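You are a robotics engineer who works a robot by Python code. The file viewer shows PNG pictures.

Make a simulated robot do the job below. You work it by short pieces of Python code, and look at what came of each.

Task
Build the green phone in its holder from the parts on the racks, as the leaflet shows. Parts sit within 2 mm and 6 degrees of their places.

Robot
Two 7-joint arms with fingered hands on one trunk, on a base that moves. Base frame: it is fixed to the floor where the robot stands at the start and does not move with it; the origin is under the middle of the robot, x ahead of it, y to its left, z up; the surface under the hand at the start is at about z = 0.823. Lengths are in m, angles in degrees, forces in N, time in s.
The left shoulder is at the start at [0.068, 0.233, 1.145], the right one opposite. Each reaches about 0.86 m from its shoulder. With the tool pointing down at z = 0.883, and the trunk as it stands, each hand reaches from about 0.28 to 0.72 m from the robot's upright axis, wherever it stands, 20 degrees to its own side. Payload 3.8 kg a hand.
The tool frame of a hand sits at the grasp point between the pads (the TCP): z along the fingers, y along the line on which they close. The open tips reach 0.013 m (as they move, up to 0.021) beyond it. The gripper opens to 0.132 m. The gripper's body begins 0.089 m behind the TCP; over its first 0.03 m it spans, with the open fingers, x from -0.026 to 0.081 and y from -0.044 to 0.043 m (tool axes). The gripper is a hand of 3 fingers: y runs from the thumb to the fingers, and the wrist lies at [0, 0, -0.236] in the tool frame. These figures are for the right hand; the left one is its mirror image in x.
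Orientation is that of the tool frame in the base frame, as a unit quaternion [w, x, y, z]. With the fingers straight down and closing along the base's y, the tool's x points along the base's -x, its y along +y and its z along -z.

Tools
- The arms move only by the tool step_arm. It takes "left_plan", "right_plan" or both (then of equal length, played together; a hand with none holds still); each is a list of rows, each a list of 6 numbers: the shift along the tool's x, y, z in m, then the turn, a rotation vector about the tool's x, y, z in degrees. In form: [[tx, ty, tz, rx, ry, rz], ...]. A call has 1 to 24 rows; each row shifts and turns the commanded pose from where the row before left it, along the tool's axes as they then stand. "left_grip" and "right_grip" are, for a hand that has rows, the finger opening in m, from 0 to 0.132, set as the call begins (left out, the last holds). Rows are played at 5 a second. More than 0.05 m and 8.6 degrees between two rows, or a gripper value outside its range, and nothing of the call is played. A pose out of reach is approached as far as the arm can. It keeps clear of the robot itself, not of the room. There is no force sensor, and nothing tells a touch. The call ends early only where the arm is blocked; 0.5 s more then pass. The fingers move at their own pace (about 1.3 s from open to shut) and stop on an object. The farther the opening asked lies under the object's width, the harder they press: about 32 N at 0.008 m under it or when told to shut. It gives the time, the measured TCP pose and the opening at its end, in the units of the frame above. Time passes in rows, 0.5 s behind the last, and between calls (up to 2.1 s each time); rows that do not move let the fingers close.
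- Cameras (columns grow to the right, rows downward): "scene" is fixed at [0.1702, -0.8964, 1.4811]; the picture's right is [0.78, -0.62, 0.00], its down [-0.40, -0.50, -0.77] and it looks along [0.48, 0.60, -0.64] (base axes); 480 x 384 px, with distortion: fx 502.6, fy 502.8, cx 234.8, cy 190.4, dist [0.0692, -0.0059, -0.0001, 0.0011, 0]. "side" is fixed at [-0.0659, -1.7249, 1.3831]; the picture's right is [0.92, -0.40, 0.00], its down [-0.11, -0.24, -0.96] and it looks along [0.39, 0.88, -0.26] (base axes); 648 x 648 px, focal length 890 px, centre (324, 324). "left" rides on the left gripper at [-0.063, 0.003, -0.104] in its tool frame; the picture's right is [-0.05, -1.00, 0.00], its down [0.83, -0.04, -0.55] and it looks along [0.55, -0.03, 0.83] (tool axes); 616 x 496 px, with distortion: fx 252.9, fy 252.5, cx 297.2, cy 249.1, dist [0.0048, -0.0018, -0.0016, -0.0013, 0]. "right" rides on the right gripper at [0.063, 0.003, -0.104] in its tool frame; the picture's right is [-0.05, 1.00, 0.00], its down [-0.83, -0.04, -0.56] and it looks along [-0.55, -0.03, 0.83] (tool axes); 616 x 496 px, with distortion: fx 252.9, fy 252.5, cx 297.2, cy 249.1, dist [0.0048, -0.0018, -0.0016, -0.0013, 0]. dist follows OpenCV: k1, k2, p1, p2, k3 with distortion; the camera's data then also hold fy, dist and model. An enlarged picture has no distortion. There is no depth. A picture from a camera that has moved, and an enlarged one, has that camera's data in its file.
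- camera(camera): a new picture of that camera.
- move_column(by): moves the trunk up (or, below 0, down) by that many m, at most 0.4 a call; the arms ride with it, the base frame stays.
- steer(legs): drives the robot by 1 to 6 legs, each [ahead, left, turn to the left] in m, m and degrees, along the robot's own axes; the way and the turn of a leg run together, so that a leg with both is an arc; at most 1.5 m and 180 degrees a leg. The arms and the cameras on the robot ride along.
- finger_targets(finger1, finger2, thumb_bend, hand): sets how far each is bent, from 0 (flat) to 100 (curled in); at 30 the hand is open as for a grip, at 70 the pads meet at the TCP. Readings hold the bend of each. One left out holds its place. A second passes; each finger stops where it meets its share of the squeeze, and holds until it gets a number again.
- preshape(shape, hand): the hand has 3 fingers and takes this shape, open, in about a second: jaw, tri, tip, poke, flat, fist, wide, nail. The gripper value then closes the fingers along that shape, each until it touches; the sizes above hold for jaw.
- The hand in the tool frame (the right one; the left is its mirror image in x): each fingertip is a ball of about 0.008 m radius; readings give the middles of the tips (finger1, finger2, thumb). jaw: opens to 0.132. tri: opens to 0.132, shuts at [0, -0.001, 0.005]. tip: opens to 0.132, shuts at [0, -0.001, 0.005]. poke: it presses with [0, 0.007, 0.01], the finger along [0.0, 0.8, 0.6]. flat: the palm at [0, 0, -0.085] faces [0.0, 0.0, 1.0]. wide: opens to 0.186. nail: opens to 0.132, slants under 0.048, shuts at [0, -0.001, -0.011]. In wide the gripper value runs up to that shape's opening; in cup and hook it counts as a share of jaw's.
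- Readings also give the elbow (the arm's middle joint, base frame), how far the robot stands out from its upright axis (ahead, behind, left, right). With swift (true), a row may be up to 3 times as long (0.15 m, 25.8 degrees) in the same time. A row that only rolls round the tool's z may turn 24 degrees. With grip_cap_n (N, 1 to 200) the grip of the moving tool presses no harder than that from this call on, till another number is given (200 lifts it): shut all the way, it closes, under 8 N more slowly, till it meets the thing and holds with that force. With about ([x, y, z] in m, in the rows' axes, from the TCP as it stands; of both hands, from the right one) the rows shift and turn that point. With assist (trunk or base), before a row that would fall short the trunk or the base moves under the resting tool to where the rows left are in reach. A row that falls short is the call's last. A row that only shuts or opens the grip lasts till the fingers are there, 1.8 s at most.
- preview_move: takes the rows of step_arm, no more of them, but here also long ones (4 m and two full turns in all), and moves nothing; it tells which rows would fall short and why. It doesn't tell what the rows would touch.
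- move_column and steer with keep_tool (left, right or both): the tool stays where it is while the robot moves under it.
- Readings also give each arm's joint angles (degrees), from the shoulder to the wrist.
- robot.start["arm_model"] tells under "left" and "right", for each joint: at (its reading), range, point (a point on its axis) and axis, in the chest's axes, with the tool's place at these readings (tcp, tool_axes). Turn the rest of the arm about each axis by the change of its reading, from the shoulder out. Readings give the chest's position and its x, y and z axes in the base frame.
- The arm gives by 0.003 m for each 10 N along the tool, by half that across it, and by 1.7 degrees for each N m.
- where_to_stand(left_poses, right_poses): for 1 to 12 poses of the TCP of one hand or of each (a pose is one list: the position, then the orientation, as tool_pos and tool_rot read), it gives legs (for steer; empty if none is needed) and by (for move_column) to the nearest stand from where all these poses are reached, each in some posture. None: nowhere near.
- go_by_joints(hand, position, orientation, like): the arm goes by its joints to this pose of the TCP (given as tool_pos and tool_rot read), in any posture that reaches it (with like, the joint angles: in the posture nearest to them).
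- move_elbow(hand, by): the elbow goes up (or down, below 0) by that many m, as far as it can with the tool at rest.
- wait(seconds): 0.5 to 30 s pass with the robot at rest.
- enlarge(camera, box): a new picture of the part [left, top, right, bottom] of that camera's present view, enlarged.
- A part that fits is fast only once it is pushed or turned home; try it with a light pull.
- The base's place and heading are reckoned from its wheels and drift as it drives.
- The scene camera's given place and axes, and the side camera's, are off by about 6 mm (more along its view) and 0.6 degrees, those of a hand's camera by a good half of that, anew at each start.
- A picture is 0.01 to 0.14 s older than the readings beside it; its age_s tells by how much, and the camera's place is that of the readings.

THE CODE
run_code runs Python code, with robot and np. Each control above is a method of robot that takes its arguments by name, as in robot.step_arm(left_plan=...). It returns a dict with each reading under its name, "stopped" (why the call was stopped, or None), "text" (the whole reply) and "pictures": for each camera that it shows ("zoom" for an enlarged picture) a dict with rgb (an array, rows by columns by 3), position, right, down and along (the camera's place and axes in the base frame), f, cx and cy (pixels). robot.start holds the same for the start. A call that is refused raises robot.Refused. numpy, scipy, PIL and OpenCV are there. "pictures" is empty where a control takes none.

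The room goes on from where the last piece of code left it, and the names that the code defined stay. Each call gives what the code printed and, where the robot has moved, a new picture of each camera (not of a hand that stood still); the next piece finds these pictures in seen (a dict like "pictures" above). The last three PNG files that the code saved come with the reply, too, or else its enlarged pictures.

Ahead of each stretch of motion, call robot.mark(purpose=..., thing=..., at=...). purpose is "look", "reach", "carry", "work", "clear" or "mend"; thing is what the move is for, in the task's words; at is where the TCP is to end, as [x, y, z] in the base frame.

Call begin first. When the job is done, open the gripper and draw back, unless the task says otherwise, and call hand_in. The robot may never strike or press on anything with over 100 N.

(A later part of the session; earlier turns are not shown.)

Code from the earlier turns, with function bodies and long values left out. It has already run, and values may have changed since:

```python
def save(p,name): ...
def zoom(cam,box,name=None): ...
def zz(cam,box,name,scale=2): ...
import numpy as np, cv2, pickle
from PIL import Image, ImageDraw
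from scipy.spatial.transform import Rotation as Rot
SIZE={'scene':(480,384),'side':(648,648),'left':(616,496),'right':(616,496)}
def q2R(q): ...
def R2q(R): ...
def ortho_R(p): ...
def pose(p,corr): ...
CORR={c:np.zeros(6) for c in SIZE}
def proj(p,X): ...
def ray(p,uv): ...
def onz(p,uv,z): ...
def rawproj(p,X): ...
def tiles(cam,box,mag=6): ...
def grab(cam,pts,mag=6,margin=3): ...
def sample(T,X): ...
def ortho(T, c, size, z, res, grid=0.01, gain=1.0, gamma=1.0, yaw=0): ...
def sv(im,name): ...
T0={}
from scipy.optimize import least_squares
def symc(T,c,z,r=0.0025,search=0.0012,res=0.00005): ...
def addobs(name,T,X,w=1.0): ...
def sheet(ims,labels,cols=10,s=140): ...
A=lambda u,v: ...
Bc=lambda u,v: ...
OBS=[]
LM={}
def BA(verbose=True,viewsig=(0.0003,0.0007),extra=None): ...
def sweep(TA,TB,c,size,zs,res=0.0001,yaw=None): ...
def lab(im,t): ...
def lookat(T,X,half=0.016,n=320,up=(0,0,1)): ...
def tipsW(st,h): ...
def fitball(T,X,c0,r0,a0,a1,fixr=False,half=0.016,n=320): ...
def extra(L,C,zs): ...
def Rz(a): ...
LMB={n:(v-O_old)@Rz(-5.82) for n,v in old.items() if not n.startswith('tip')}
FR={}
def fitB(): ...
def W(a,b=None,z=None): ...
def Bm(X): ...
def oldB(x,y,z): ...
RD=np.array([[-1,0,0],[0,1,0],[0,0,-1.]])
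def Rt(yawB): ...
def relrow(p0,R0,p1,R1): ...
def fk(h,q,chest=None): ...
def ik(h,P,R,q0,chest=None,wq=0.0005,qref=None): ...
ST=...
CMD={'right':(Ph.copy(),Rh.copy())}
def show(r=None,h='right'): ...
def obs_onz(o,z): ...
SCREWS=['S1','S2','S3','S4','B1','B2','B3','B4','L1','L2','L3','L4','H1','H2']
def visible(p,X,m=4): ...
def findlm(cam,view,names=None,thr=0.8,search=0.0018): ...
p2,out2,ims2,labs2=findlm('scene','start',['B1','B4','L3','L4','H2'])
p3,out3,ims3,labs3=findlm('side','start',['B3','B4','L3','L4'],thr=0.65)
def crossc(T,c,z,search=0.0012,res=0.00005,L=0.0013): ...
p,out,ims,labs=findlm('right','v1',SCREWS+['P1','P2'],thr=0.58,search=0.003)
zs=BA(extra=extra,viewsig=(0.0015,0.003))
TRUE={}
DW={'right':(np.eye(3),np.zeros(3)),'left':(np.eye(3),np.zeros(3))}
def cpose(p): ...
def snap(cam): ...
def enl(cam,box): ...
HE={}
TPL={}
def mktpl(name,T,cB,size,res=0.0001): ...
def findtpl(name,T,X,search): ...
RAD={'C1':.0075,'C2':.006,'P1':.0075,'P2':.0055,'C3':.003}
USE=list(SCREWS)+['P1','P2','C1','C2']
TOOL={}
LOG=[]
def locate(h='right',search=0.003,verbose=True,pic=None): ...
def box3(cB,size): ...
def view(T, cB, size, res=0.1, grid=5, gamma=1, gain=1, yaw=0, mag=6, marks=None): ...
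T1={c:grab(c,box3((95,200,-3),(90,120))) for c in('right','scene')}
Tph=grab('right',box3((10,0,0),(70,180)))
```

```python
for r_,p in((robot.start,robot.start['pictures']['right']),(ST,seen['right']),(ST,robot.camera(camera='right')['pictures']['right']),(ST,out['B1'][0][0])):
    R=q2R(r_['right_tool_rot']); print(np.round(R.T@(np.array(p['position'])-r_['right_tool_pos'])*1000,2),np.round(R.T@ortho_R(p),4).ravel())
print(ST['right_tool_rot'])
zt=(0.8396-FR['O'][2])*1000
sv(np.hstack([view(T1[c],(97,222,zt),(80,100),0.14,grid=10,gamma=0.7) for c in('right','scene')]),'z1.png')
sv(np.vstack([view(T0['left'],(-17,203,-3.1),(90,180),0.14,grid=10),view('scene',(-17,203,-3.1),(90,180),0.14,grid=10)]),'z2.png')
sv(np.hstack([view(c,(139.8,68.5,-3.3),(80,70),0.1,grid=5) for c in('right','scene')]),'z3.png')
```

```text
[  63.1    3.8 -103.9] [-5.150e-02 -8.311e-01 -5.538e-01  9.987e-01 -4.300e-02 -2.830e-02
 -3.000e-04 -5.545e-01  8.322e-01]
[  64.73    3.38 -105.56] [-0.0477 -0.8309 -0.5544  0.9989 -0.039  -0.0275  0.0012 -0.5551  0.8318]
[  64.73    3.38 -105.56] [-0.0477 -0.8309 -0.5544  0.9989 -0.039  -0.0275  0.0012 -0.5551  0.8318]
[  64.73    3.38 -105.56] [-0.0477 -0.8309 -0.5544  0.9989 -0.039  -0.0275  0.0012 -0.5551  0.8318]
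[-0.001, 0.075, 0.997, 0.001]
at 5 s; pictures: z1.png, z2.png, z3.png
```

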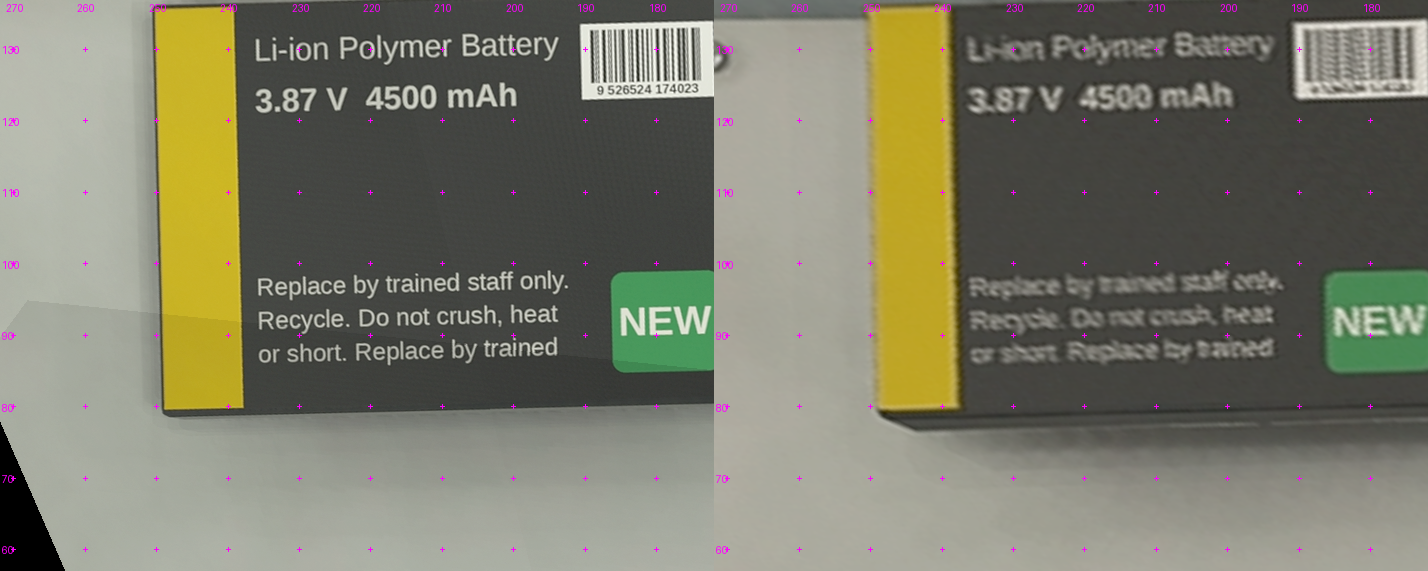

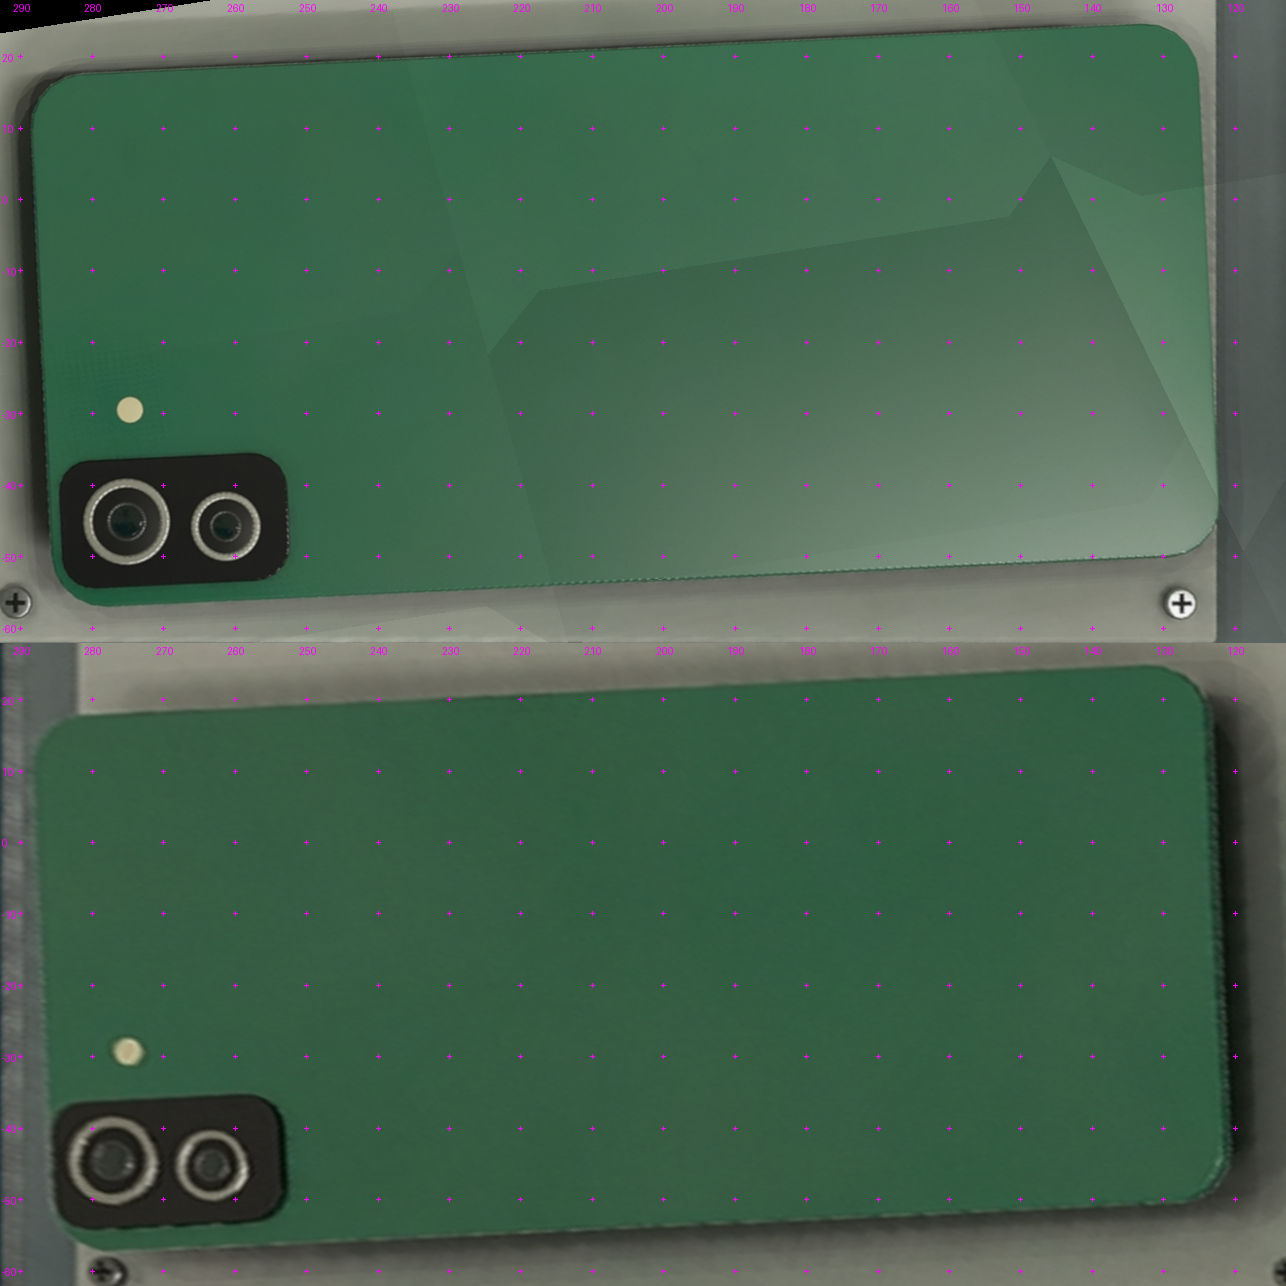

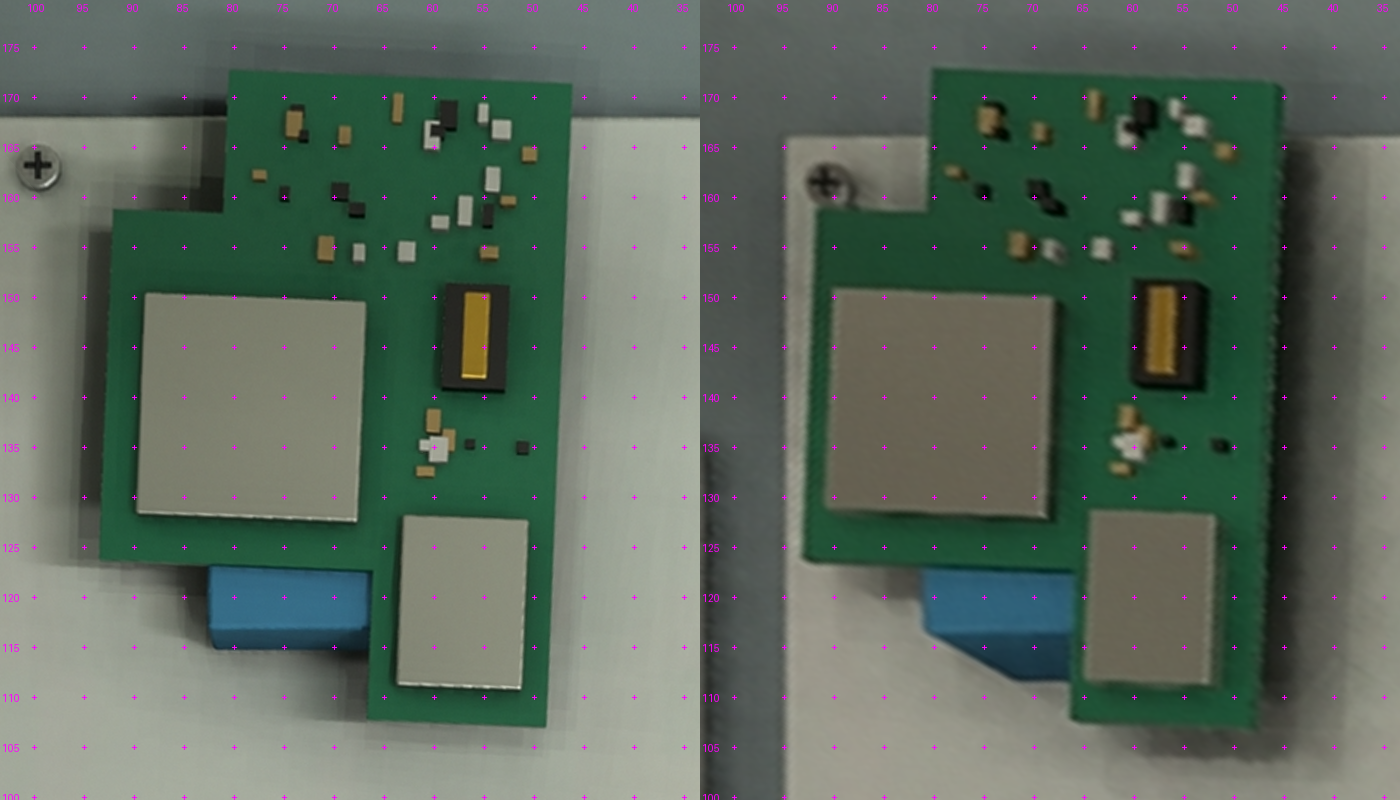

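```python
for n in('T1','T2'): 
    g=mktpl(n,T0['right'],(-44.2,19.5 if n=='T1' else -16,-2.3),(0.006,0.012))
USE+=['T1','T2']
from scipy.spatial.transform import Slerp
def RB(yaw,ta=0,tb=0):
    # tool orientation: yaw about z; ta, tb: tilts about the bench's a and b axes
    return Rz(FR['yaw'])@Rot.from_rotvec([ta,tb,0],degrees=True).as_matrix()@Rz(yaw)@RD
def tocmd(h,pB,R):
    dR,dt=DW[h]; return W(pB)-dt,dR.T@R
def rowsto(P0,R0,P1,R1,step,n=None,ang=None):
    d=np.linalg.norm(P1-P0); rv=Rot.from_matrix(R0.T@R1).as_rotvec(degrees=True); a=np.linalg.norm(rv)
    n=n or max(1,int(np.ceil(d/step-1e-9)),int(np.ceil(a/(ang or 8.3)-1e-9)))
    return [(P0+(P1-P0)*k/n,R0@Rot.from_rotvec(rv*k/n,degrees=True).as_matrix()) for k in range(1,n+1)]
def play(h,poses,grip=None,cap=None,quiet=False):
    global ST
    P,R=CMD[h]; rows=[]
    for P1,R1 in poses:
        rows.append([float(v) for v in relrow(P,R,P1,R1)]); P,R=P1,R1
    k=0
    while k<len(rows):
        kw={h+'_plan':rows[k:k+24]}
        if grip is not None and k==0: kw[h+'_grip']=float(grip)
        if cap is not None and k==0: kw['grip_cap_n']=float(cap)
        ST=robot.step_arm(**kw); k+=24
        CMD[h]=poses[min(k,len(rows))-1]
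        if ST['stopped']: print('STOPPED',ST['stopped']); print(ST['text'][:600]); break
    if not quiet: show(ST,h)
    return ST
def path(h,wps):
    P,R=CMD[h]; out=[]
    for w in wps:
        pB,yaw,step=w[:3]
        R1=yaw if isinstance(yaw,np.ndarray) else RB(yaw)
        P1,R1=tocmd(h,pB,R1); out+=rowsto(P,R,P1,R1,step/1000.); P,R=P1,R1
    return out
def go(wps,grip=None,cap=None,h='right',loc=True):
    play(h,path(h,wps),grip,cap)
    if loc: return locate(h)
def hold(n=1,grip=None,cap=None,h='right'):
    return play(h,[CMD[h]]*n,grip,cap)
go([((138,69,45),-2.33,25),((140.2,70.3,28),-2.33,10)],grip=0.052)
def shot(cam,cB,half,name=None,n=700,mag=6):
    X=W(cB); T=grab(cam,X+np.array([[a,b,c] for a in(-1,1) for b in(-1,1) for c in(-1,1)])*half/1000*1.0,mag)
    up=(0,0,1)
    im,fr=lookat(T,X,half/1000,n,up)
    if name: sv(im,name)
    return im
c=Bm(TOOL['right'][0])
sv(np.hstack([shot('side',c+[0,0,10],45),shot('scene',c+[0,0,10],45)]),'z1.png')
zz('right',[190,130,420,330],'z2.png')
```

```text
t 6.4 stop None B [139.97  70.5   29.45] cmd [138.94  70.62  28.32] roterr [-0.    0.08 -0.2 ] w 0.0582 bend [57.0, 57.0, 42.0] tips [[0.0116, 0.0342, -0.008], [-0.0114, 0.0341, -0.0078], [0.0, -0.0395, -0.0027]] q [102.6, 47.0, -81.7, 50.8, -83.2, 83.1, 123.5] chest [0.0232, 0.0002, 1.1278]
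true TCP B [140.77  70.5   28.67] yaw -2.01 tilt(b,a) -0.01 -0.17 | true-cmd [ 1.83 -0.12  0.35] | sd [0.07 0.05 0.08] S3:0.2 B1:0.3 B2:0.5 B3:0.1 B4:0.1 L3:0.1 P1:0.5 P2:0.7
at 6 s; pictures: scene, right, side, z1.png, z2.png
```

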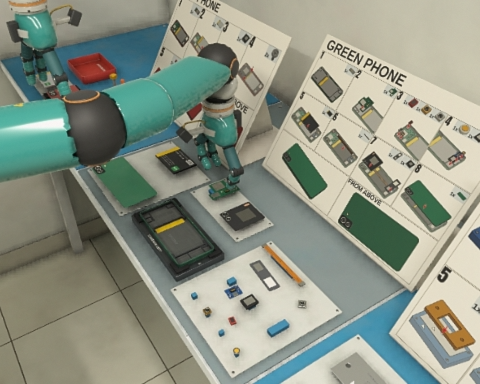

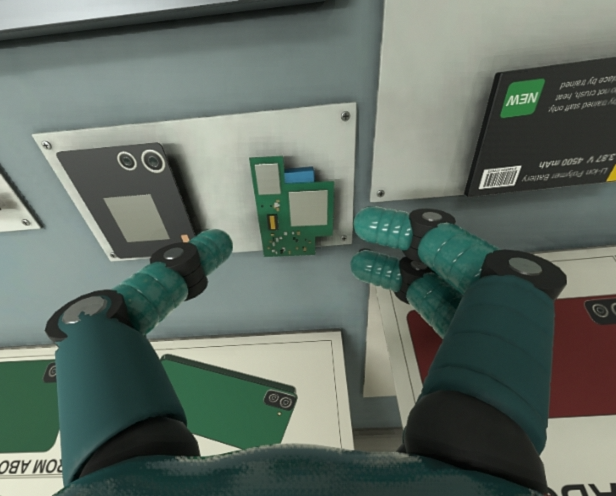

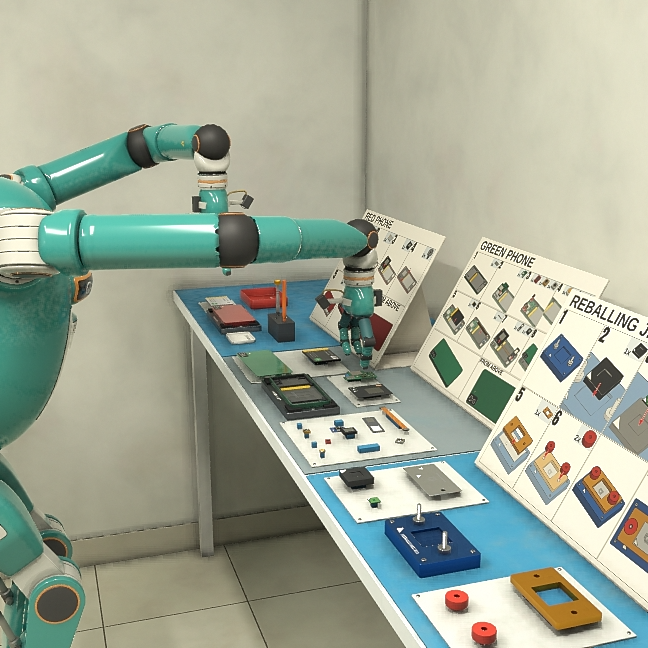

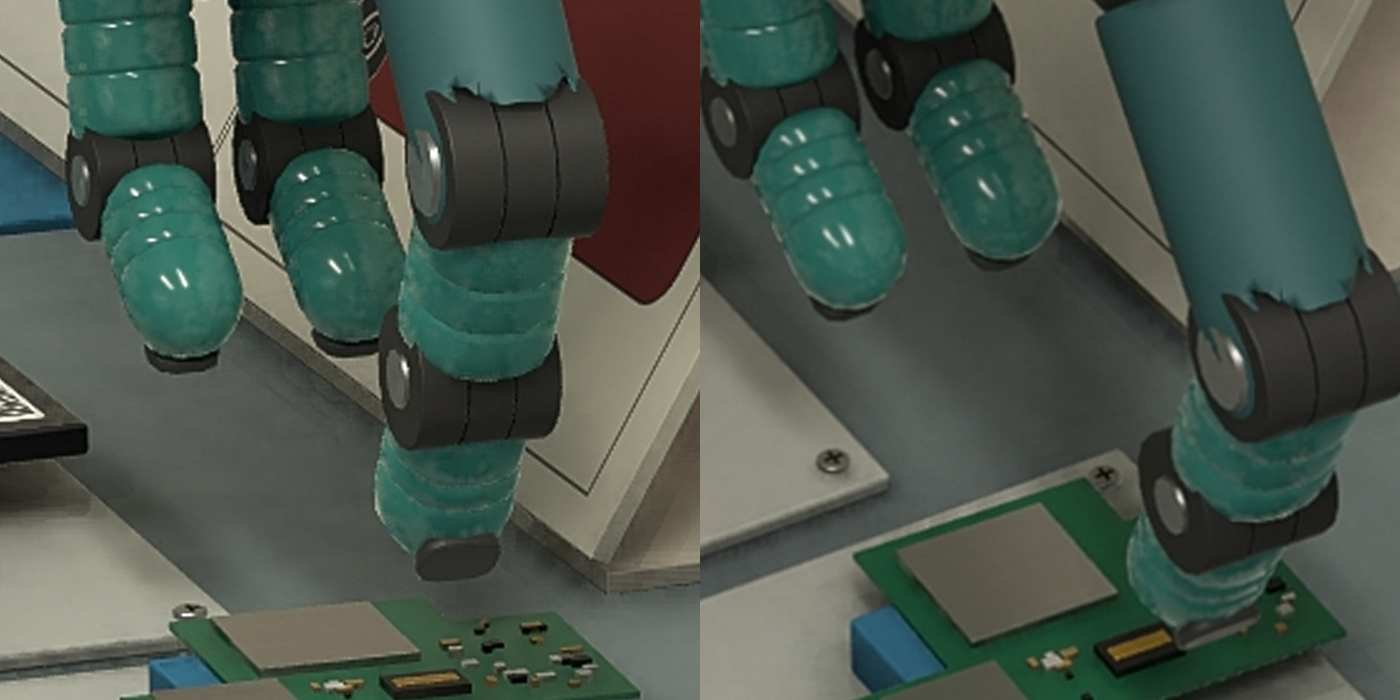

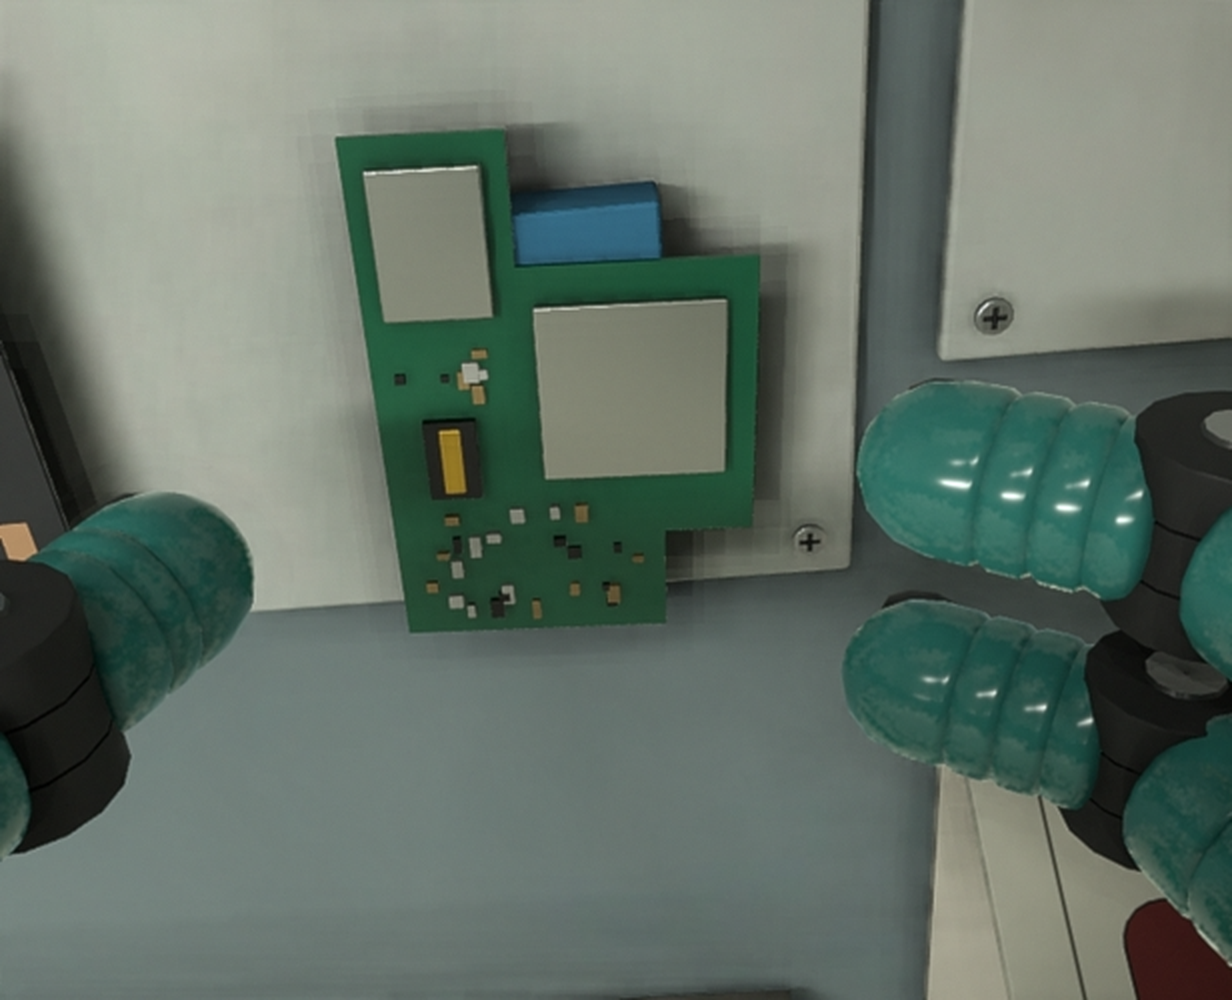

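```python
def read(h='right'):
    global ST
    ST=robot.camera(camera='scene'); 
    return ST
r=read(); print(r['text'][:900])
locate()
c=Bm(TOOL['right'][0])
sv(np.hstack([shot('side',c+[0,0,10],45),shot('scene',c+[0,0,10],45)]),'z1.png')
zz('right',[190,130,420,330],'z2.png')
```

```text
taken
true TCP B [140.78  70.47  28.68] yaw -2.02 tilt(b,a) 0.01 -0.15 | true-cmd [ 1.84 -0.15  0.36] | sd [0.07 0.05 0.08] S3:0.2 B1:0.4 B2:0.4 B3:0.2 B4:0.2 L3:0.3 P1:0.2 P2:0.2
at 6 s; pictures: z1.png, z2.png
```

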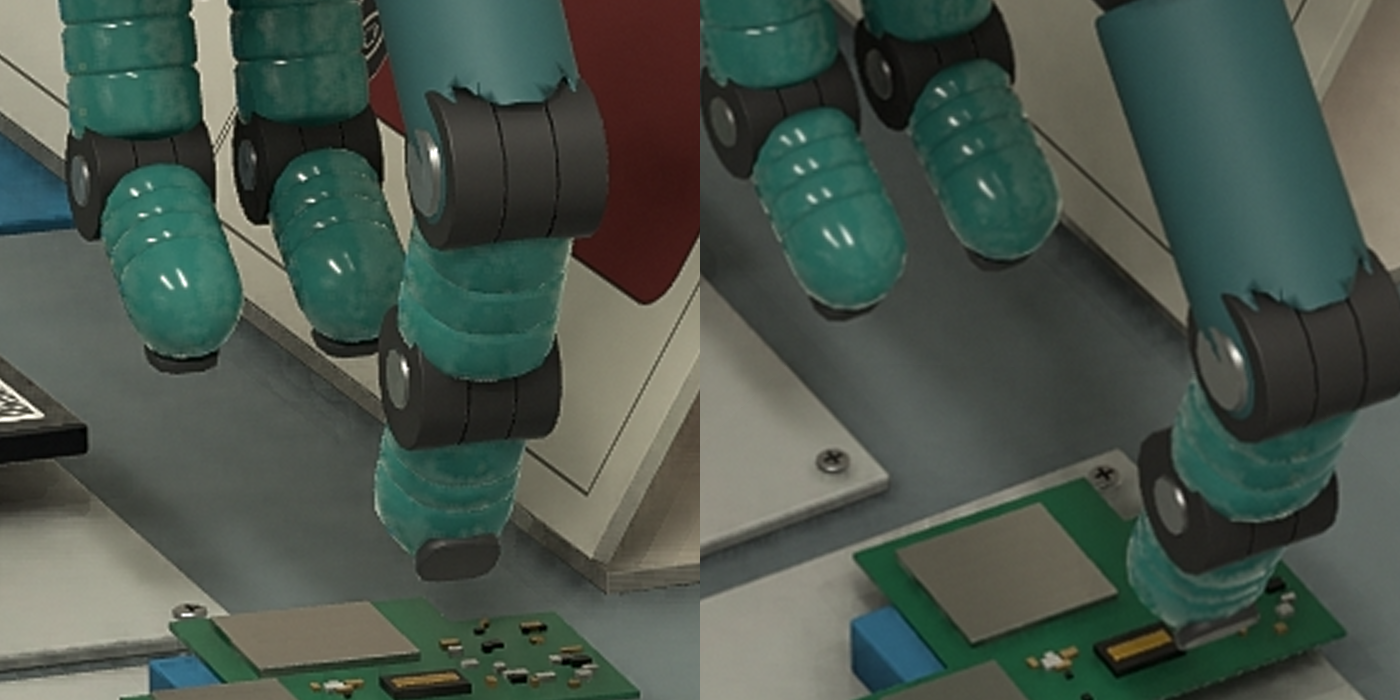

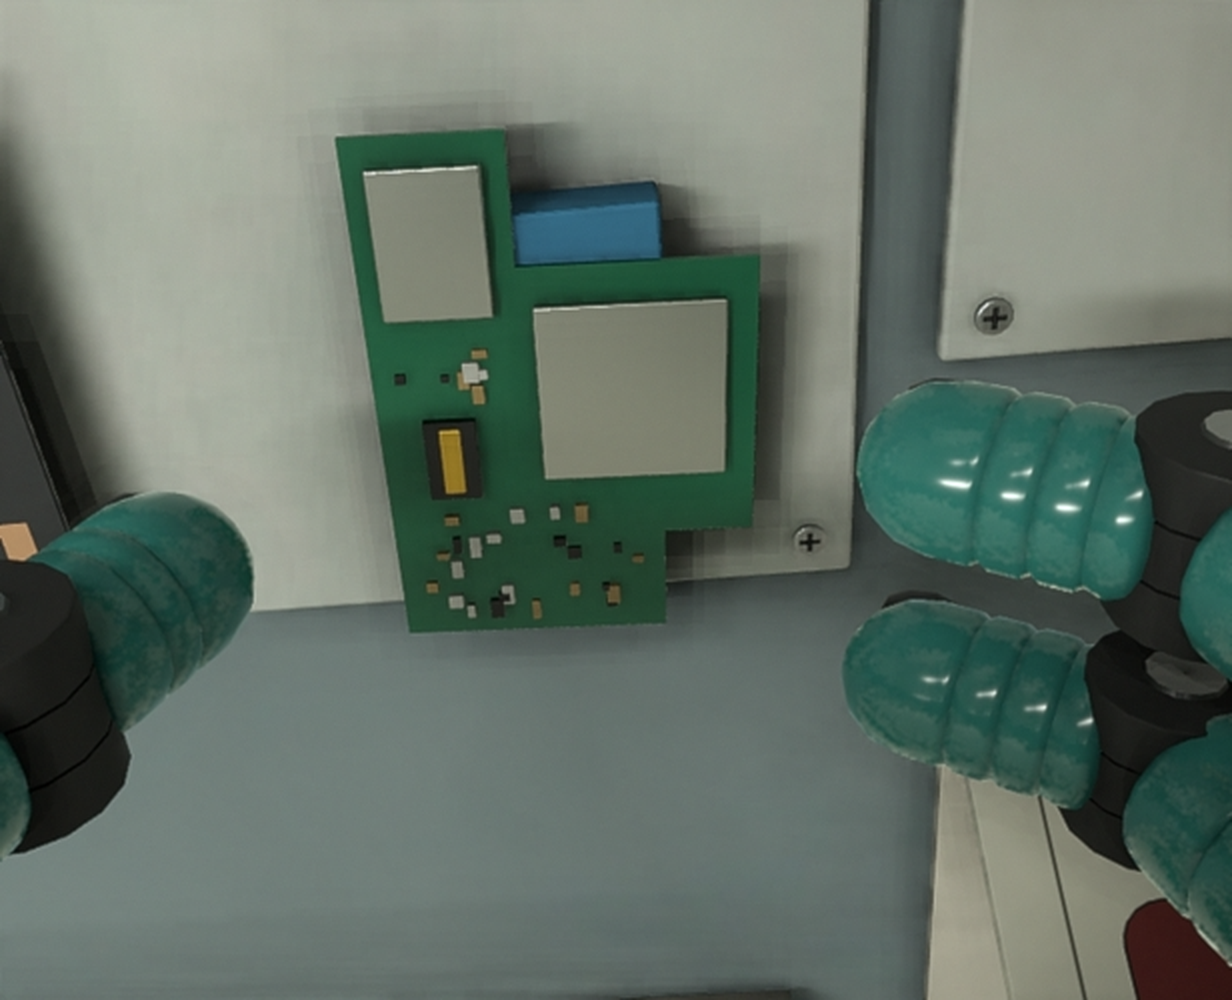

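```python
r=robot.preview_move(right_plan=[[0,0,0,0,0,0]]); print(r['text'])
SH={}
def shotT(cam,cT,half,key,n=460,h='right'):
    P,R=TOOL[h]; X=P+R@(np.array(cT)/1000.)
    T=grab(cam,X+np.array([[a,b,c] for a in(-1,1) for b in(-1,1) for c in(-1,1)])*half/1000)
    im,fr=lookat(T,X,half/1000,n,(0,0,1)); SH[key]=(cpose(T[0])[1],fr,P.copy(),R.copy())
    im=im.copy()
    for k in range(0,n,50):
        cv2.line(im,(k,0),(k,6),(255,255,0)); cv2.line(im,(0,k),(6,k),(255,255,0))
    return im
def shray(key,uv):
    t,(X0,rv,dn,half,n),P,R=SH[key]; k=2*half/n; X=X0+(uv[0]-n/2)*k*rv+(uv[1]-n/2)*k*dn
    o=R.T@(t-P)*1000; d=R.T@(X-t); return o,d/np.linalg.norm(d)
def shproj(key,pT):
    t,(X0,rv,dn,half,n),P,R=SH[key]; X=P+R@(np.array(pT)/1000.); ax=np.cross(rv,dn); d=X-t; Y=t+d*((X0-t)@ax)/(d@ax)-X0
    return np.array([Y@rv,Y@dn])/(2*half/n)+n/2
def tri(*obs):
    Am=np.zeros((3,3));b=np.zeros(3);rs=[]
    for k,uv in obs:
        o,d=shray(k,uv); M=np.eye(3)-np.outer(d,d); Am+=M;b+=M@o; rs.append((o,M))
    X=np.linalg.solve(Am,b); return np.round(X,2),np.round([np.linalg.norm(M@(X-o)) for o,M in rs],2)
def onx(k,uv,x):
    o,d=shray(k,uv); return np.round(o+d*(x-o[0])/d[0],2)
rows=[]
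for nm,cT,rad in(('f',(11.6,34.2,-8),7.6),('t',(0,-39.5,-2.7),8.5)):
    row=[]
    for cam in('side','scene','right'):
        im=shotT(cam,cT,16,nm+cam); cv2.circle(im,(230,230),int(rad/32*460),(255,0,255),1); row.append(im)
    rows.append(np.hstack(row))
sv(np.vstack(rows),'z1.png')
```

```text
every row is in reach
right fingertips at the last pose, as now bent (base frame): [[0.646, -0.209, 0.875], [0.67, -0.212, 0.875], [0.648, -0.283, 0.87]]
at 6 s; pictures: scene, side, z1.png
```

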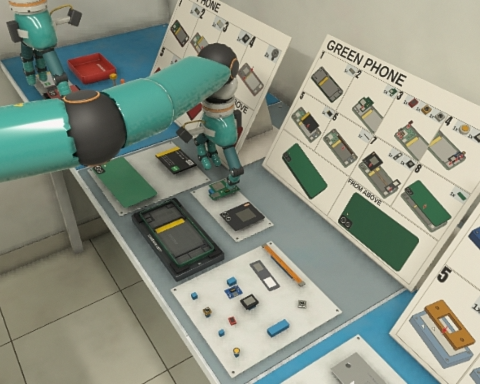

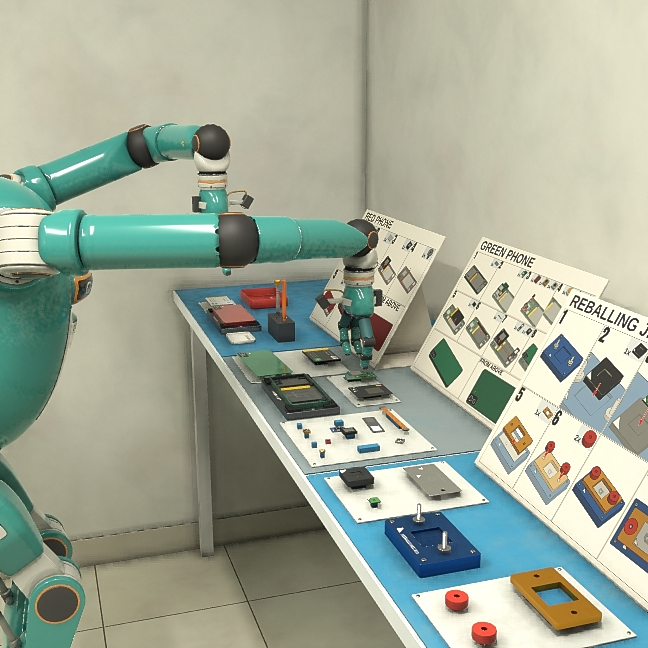

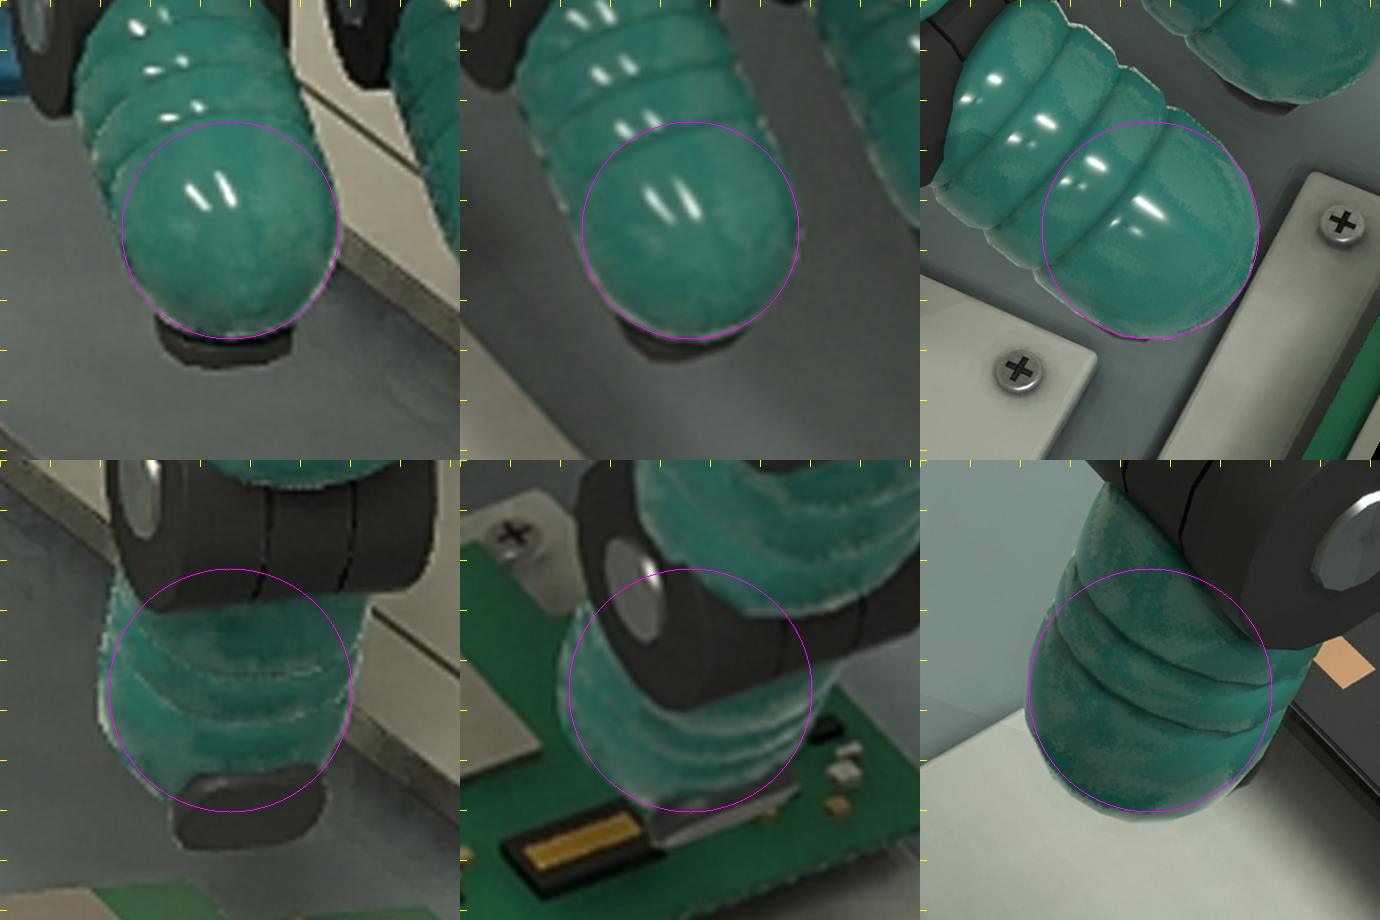

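```python
print('finger nail',onx('fside',(233,366),11.6),onx('fscene',(236,359),11.6),tri(('fside',(233,366)),('fscene',(236,359))))
print('thumb nail front',onx('tside',(238,388),0.3), 'rear', onx('tside',(258,312),0.3),onx('tscene',(270,352),0.3))
rows=[]
for nm,cT in(('F',(12,48,-25)),('T',(0,-48,-25))):
    rows.append(np.hstack([shotT(cam,cT,34,nm+cam) for cam in('side','scene','right')]))
sv(np.vstack(rows),'z1.png')
```

```text
finger nail [11.6  33.52  1.7 ] [11.6  33.3   2.56] (array([12.34, 31.58,  1.11]), array([0.13, 0.13]))
thumb nail front [  0.3  -42.12   8.02] rear [  0.3  -46.49   1.13] [  0.3  -45.56   3.85]
at 6 s; pictures: z1.png
```

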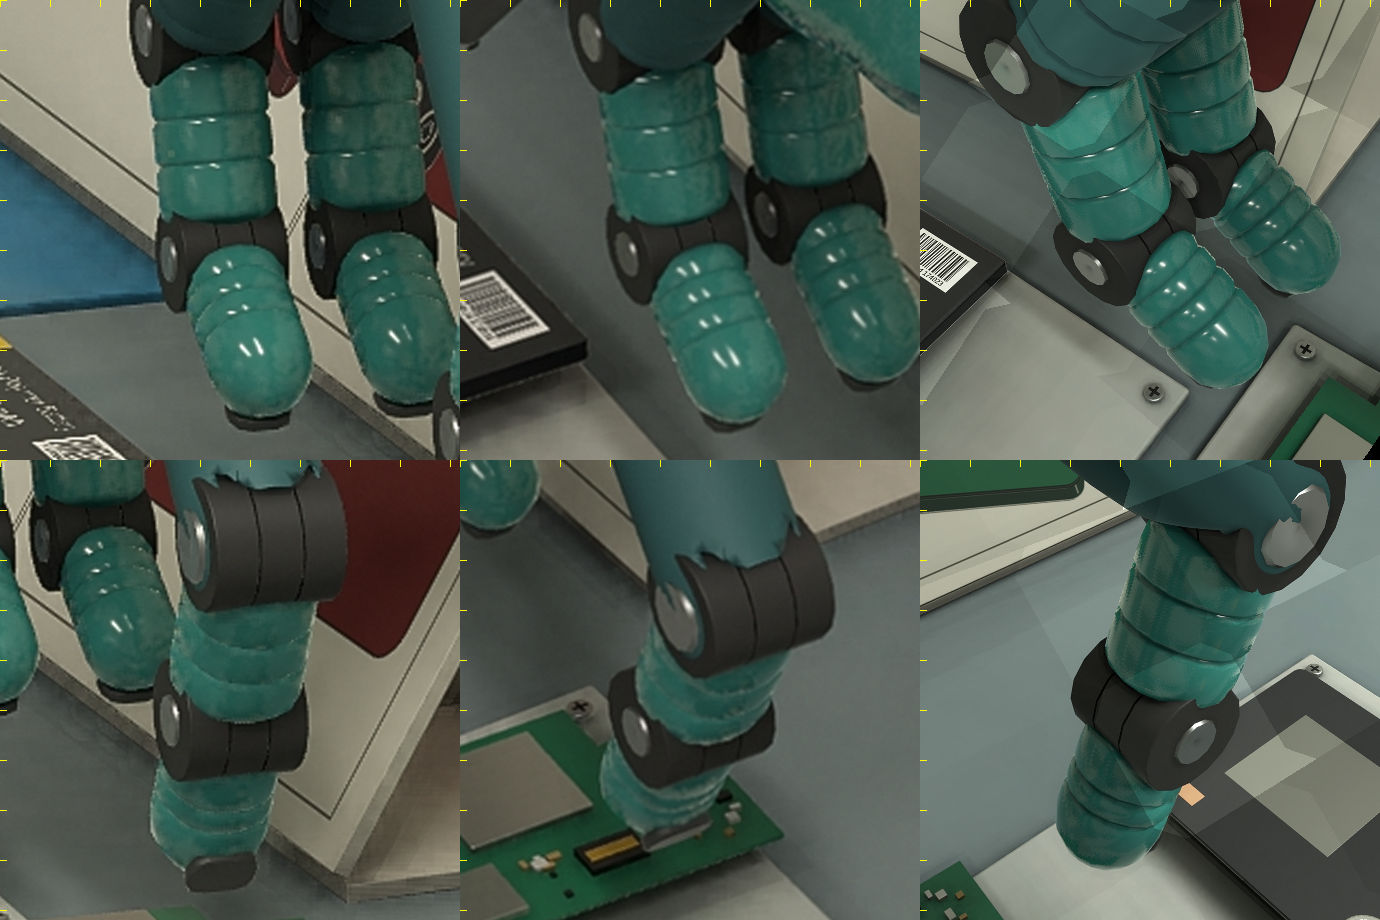

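```python
print('F DIP',tri(('Fside',(168,257)),('Fscene',(167,255)),('Fright',(169,267))))
print('F PIP',tri(('Fside',(143,29)),('Fscene',(133,37)),('Fright',(87,66))))
print('T DIP',tri(('Tside',(169,259)),('Tscene',(175,272)),('Tright',(275,281))))
print('T PIP',tri(('Tside',(191,90)),('Tscene',(217,160)),('Tright',(376,65))))
```

```text
F DIP (array([ 20.02,  53.17, -19.96]), array([0.13, 0.22, 0.14]))
F PIP (array([ 20.6 ,  63.14, -52.6 ]), array([0.18, 0.25, 0.08]))
T DIP (array([  9.69, -48.59, -21.55]), array([0.09, 0.17, 0.11]))
T PIP (array([ 10.84, -63.09, -51.98]), array([0.29, 0.18, 0.47]))
at 6 s; pictures: none, as the robot has not moved
```

```python
go([((140.2,70.3,10),-2.33,5)],grip=0.042)
c=Bm(TOOL['right'][0])
sv(np.hstack([shot('side',c+[0,0,5],45),shot('scene',c+[0,0,5],45)]),'z1.png')
zz('right',[190,130,420,330],'z2.png')
```

```text
t 7.6 stop None B [138.22  69.91   9.85] cmd [138.36  70.45   9.64] roterr [0.15 0.08 0.18] w 0.0416 bend [62.0, 62.0, 43.0] tips [[0.0121, 0.0287, -0.0113], [-0.0115, 0.0285, -0.0111], [-0.0005, -0.0299, -0.012]] q [100.9, 46.4, -81.9, 50.4, -83.7, 81.3, 123.8] chest [0.0232, 0.0002, 1.1277]
true TCP B [140.02  69.47   8.9 ] yaw -2.53 tilt(b,a) 0.01 -0.12 | true-cmd [ 1.66 -0.98 -0.74] | sd [0.05 0.05 0.09] B1:0.5 B2:0.5 B3:0.2 L3:0.3 P1:0.8 P2:0.3
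at 8 s; pictures: scene, right, side, z1.png, z2.png
```

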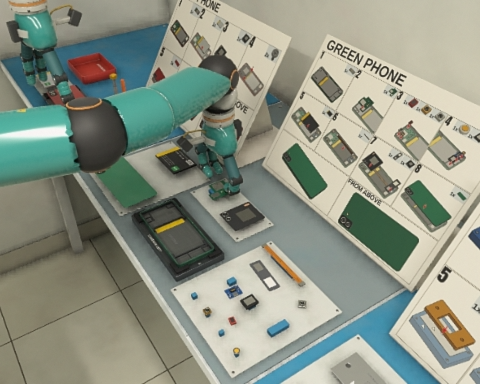

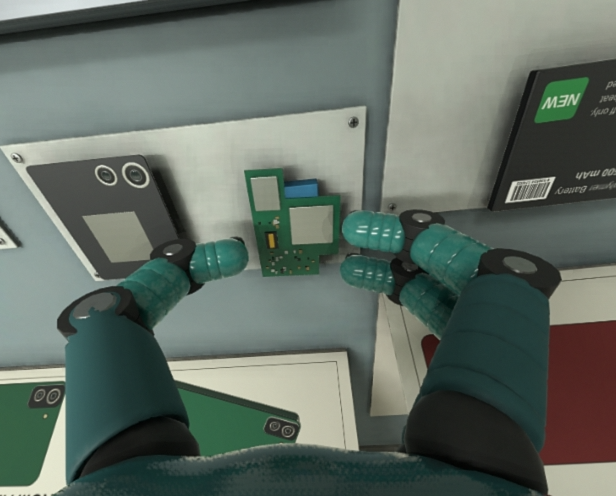

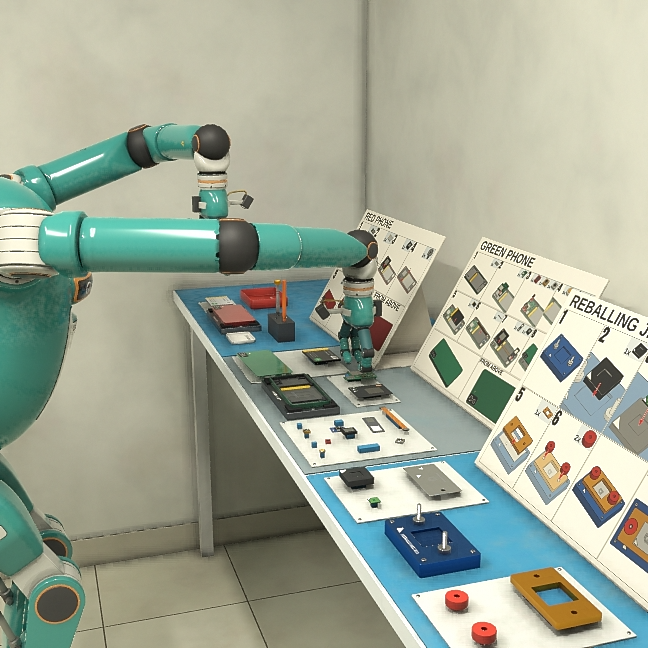

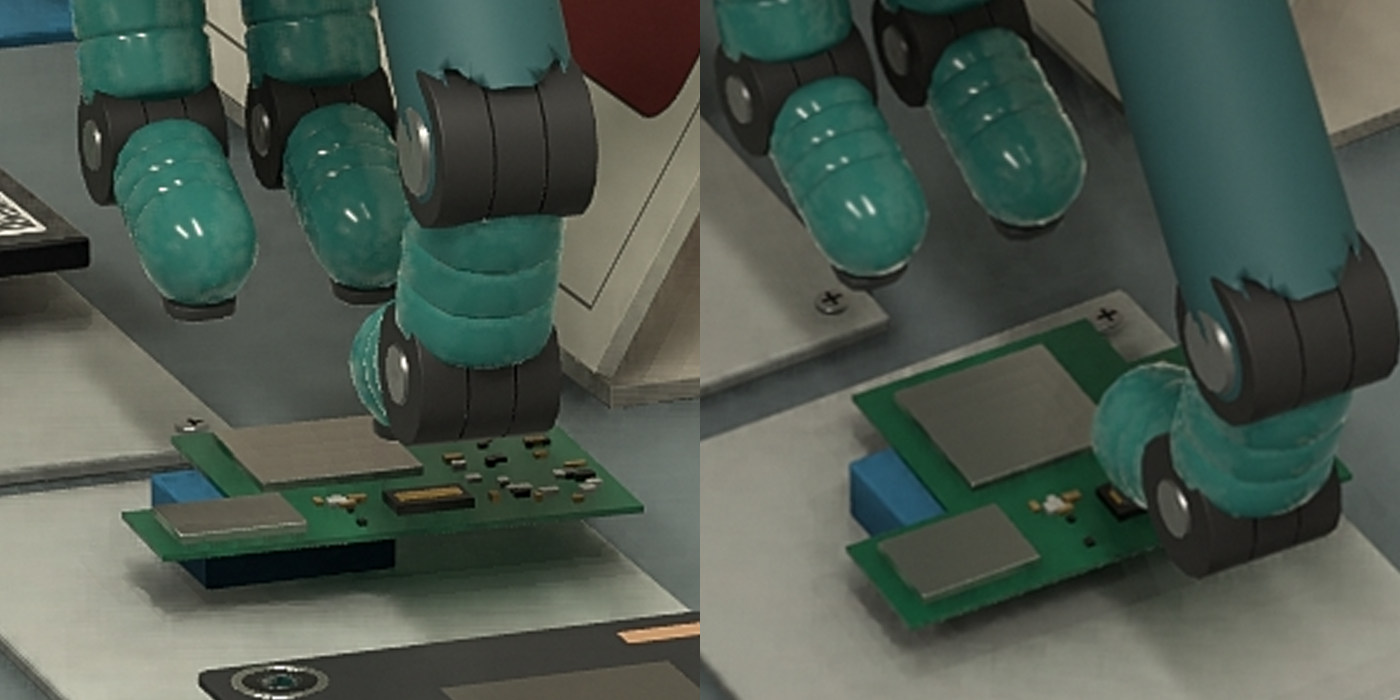

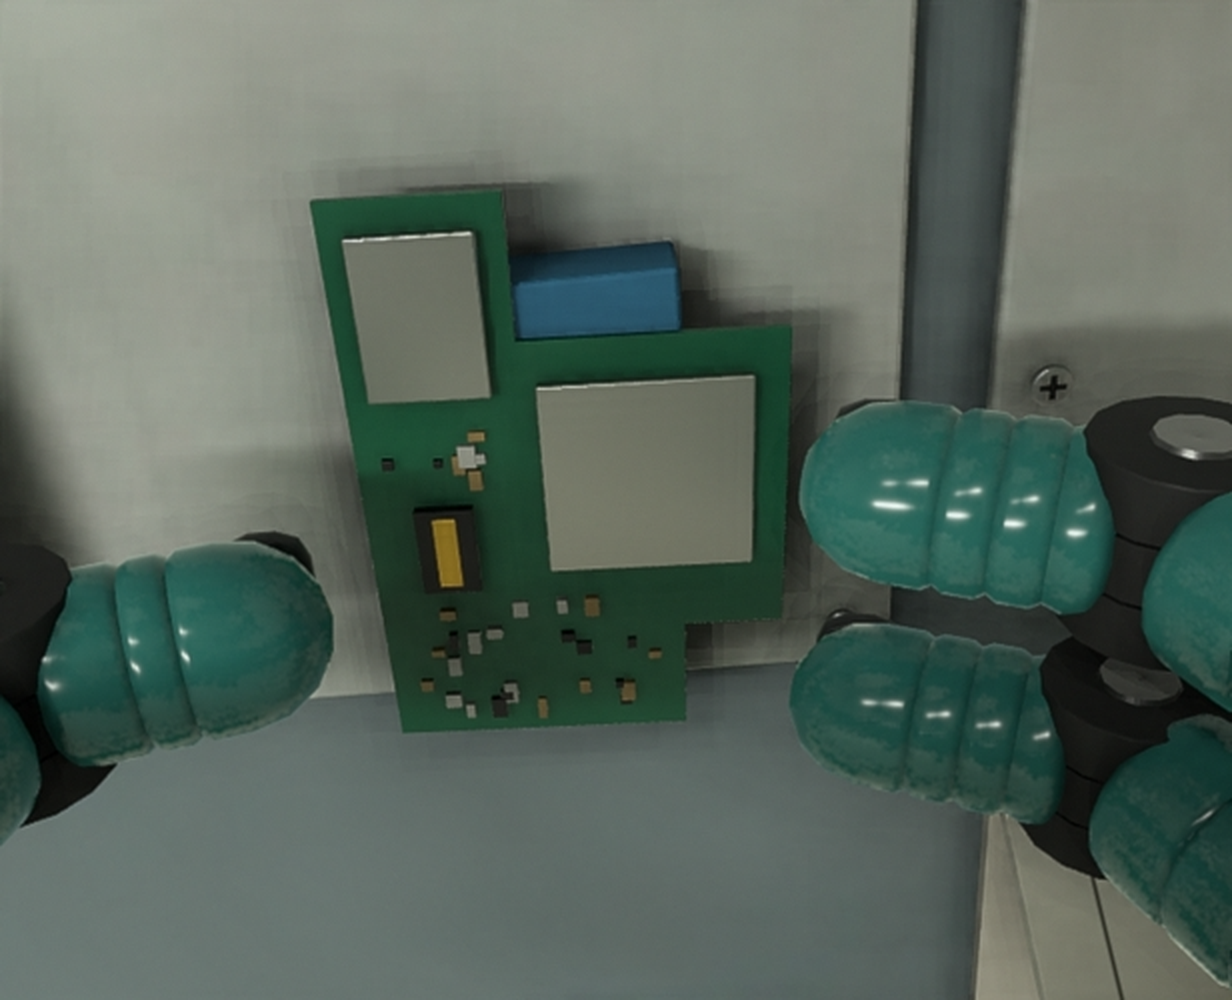

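```python
rows=[]
for nm,cT in(('F',(12,36,-12)),('T',(0,-38,-12))):
    rows.append(np.hstack([shotT(cam,cT,24,nm+cam) for cam in('side','scene','right')]))
sv(np.vstack(rows),'z1.png')
```

```text
at 8 s; pictures: z1.png
```

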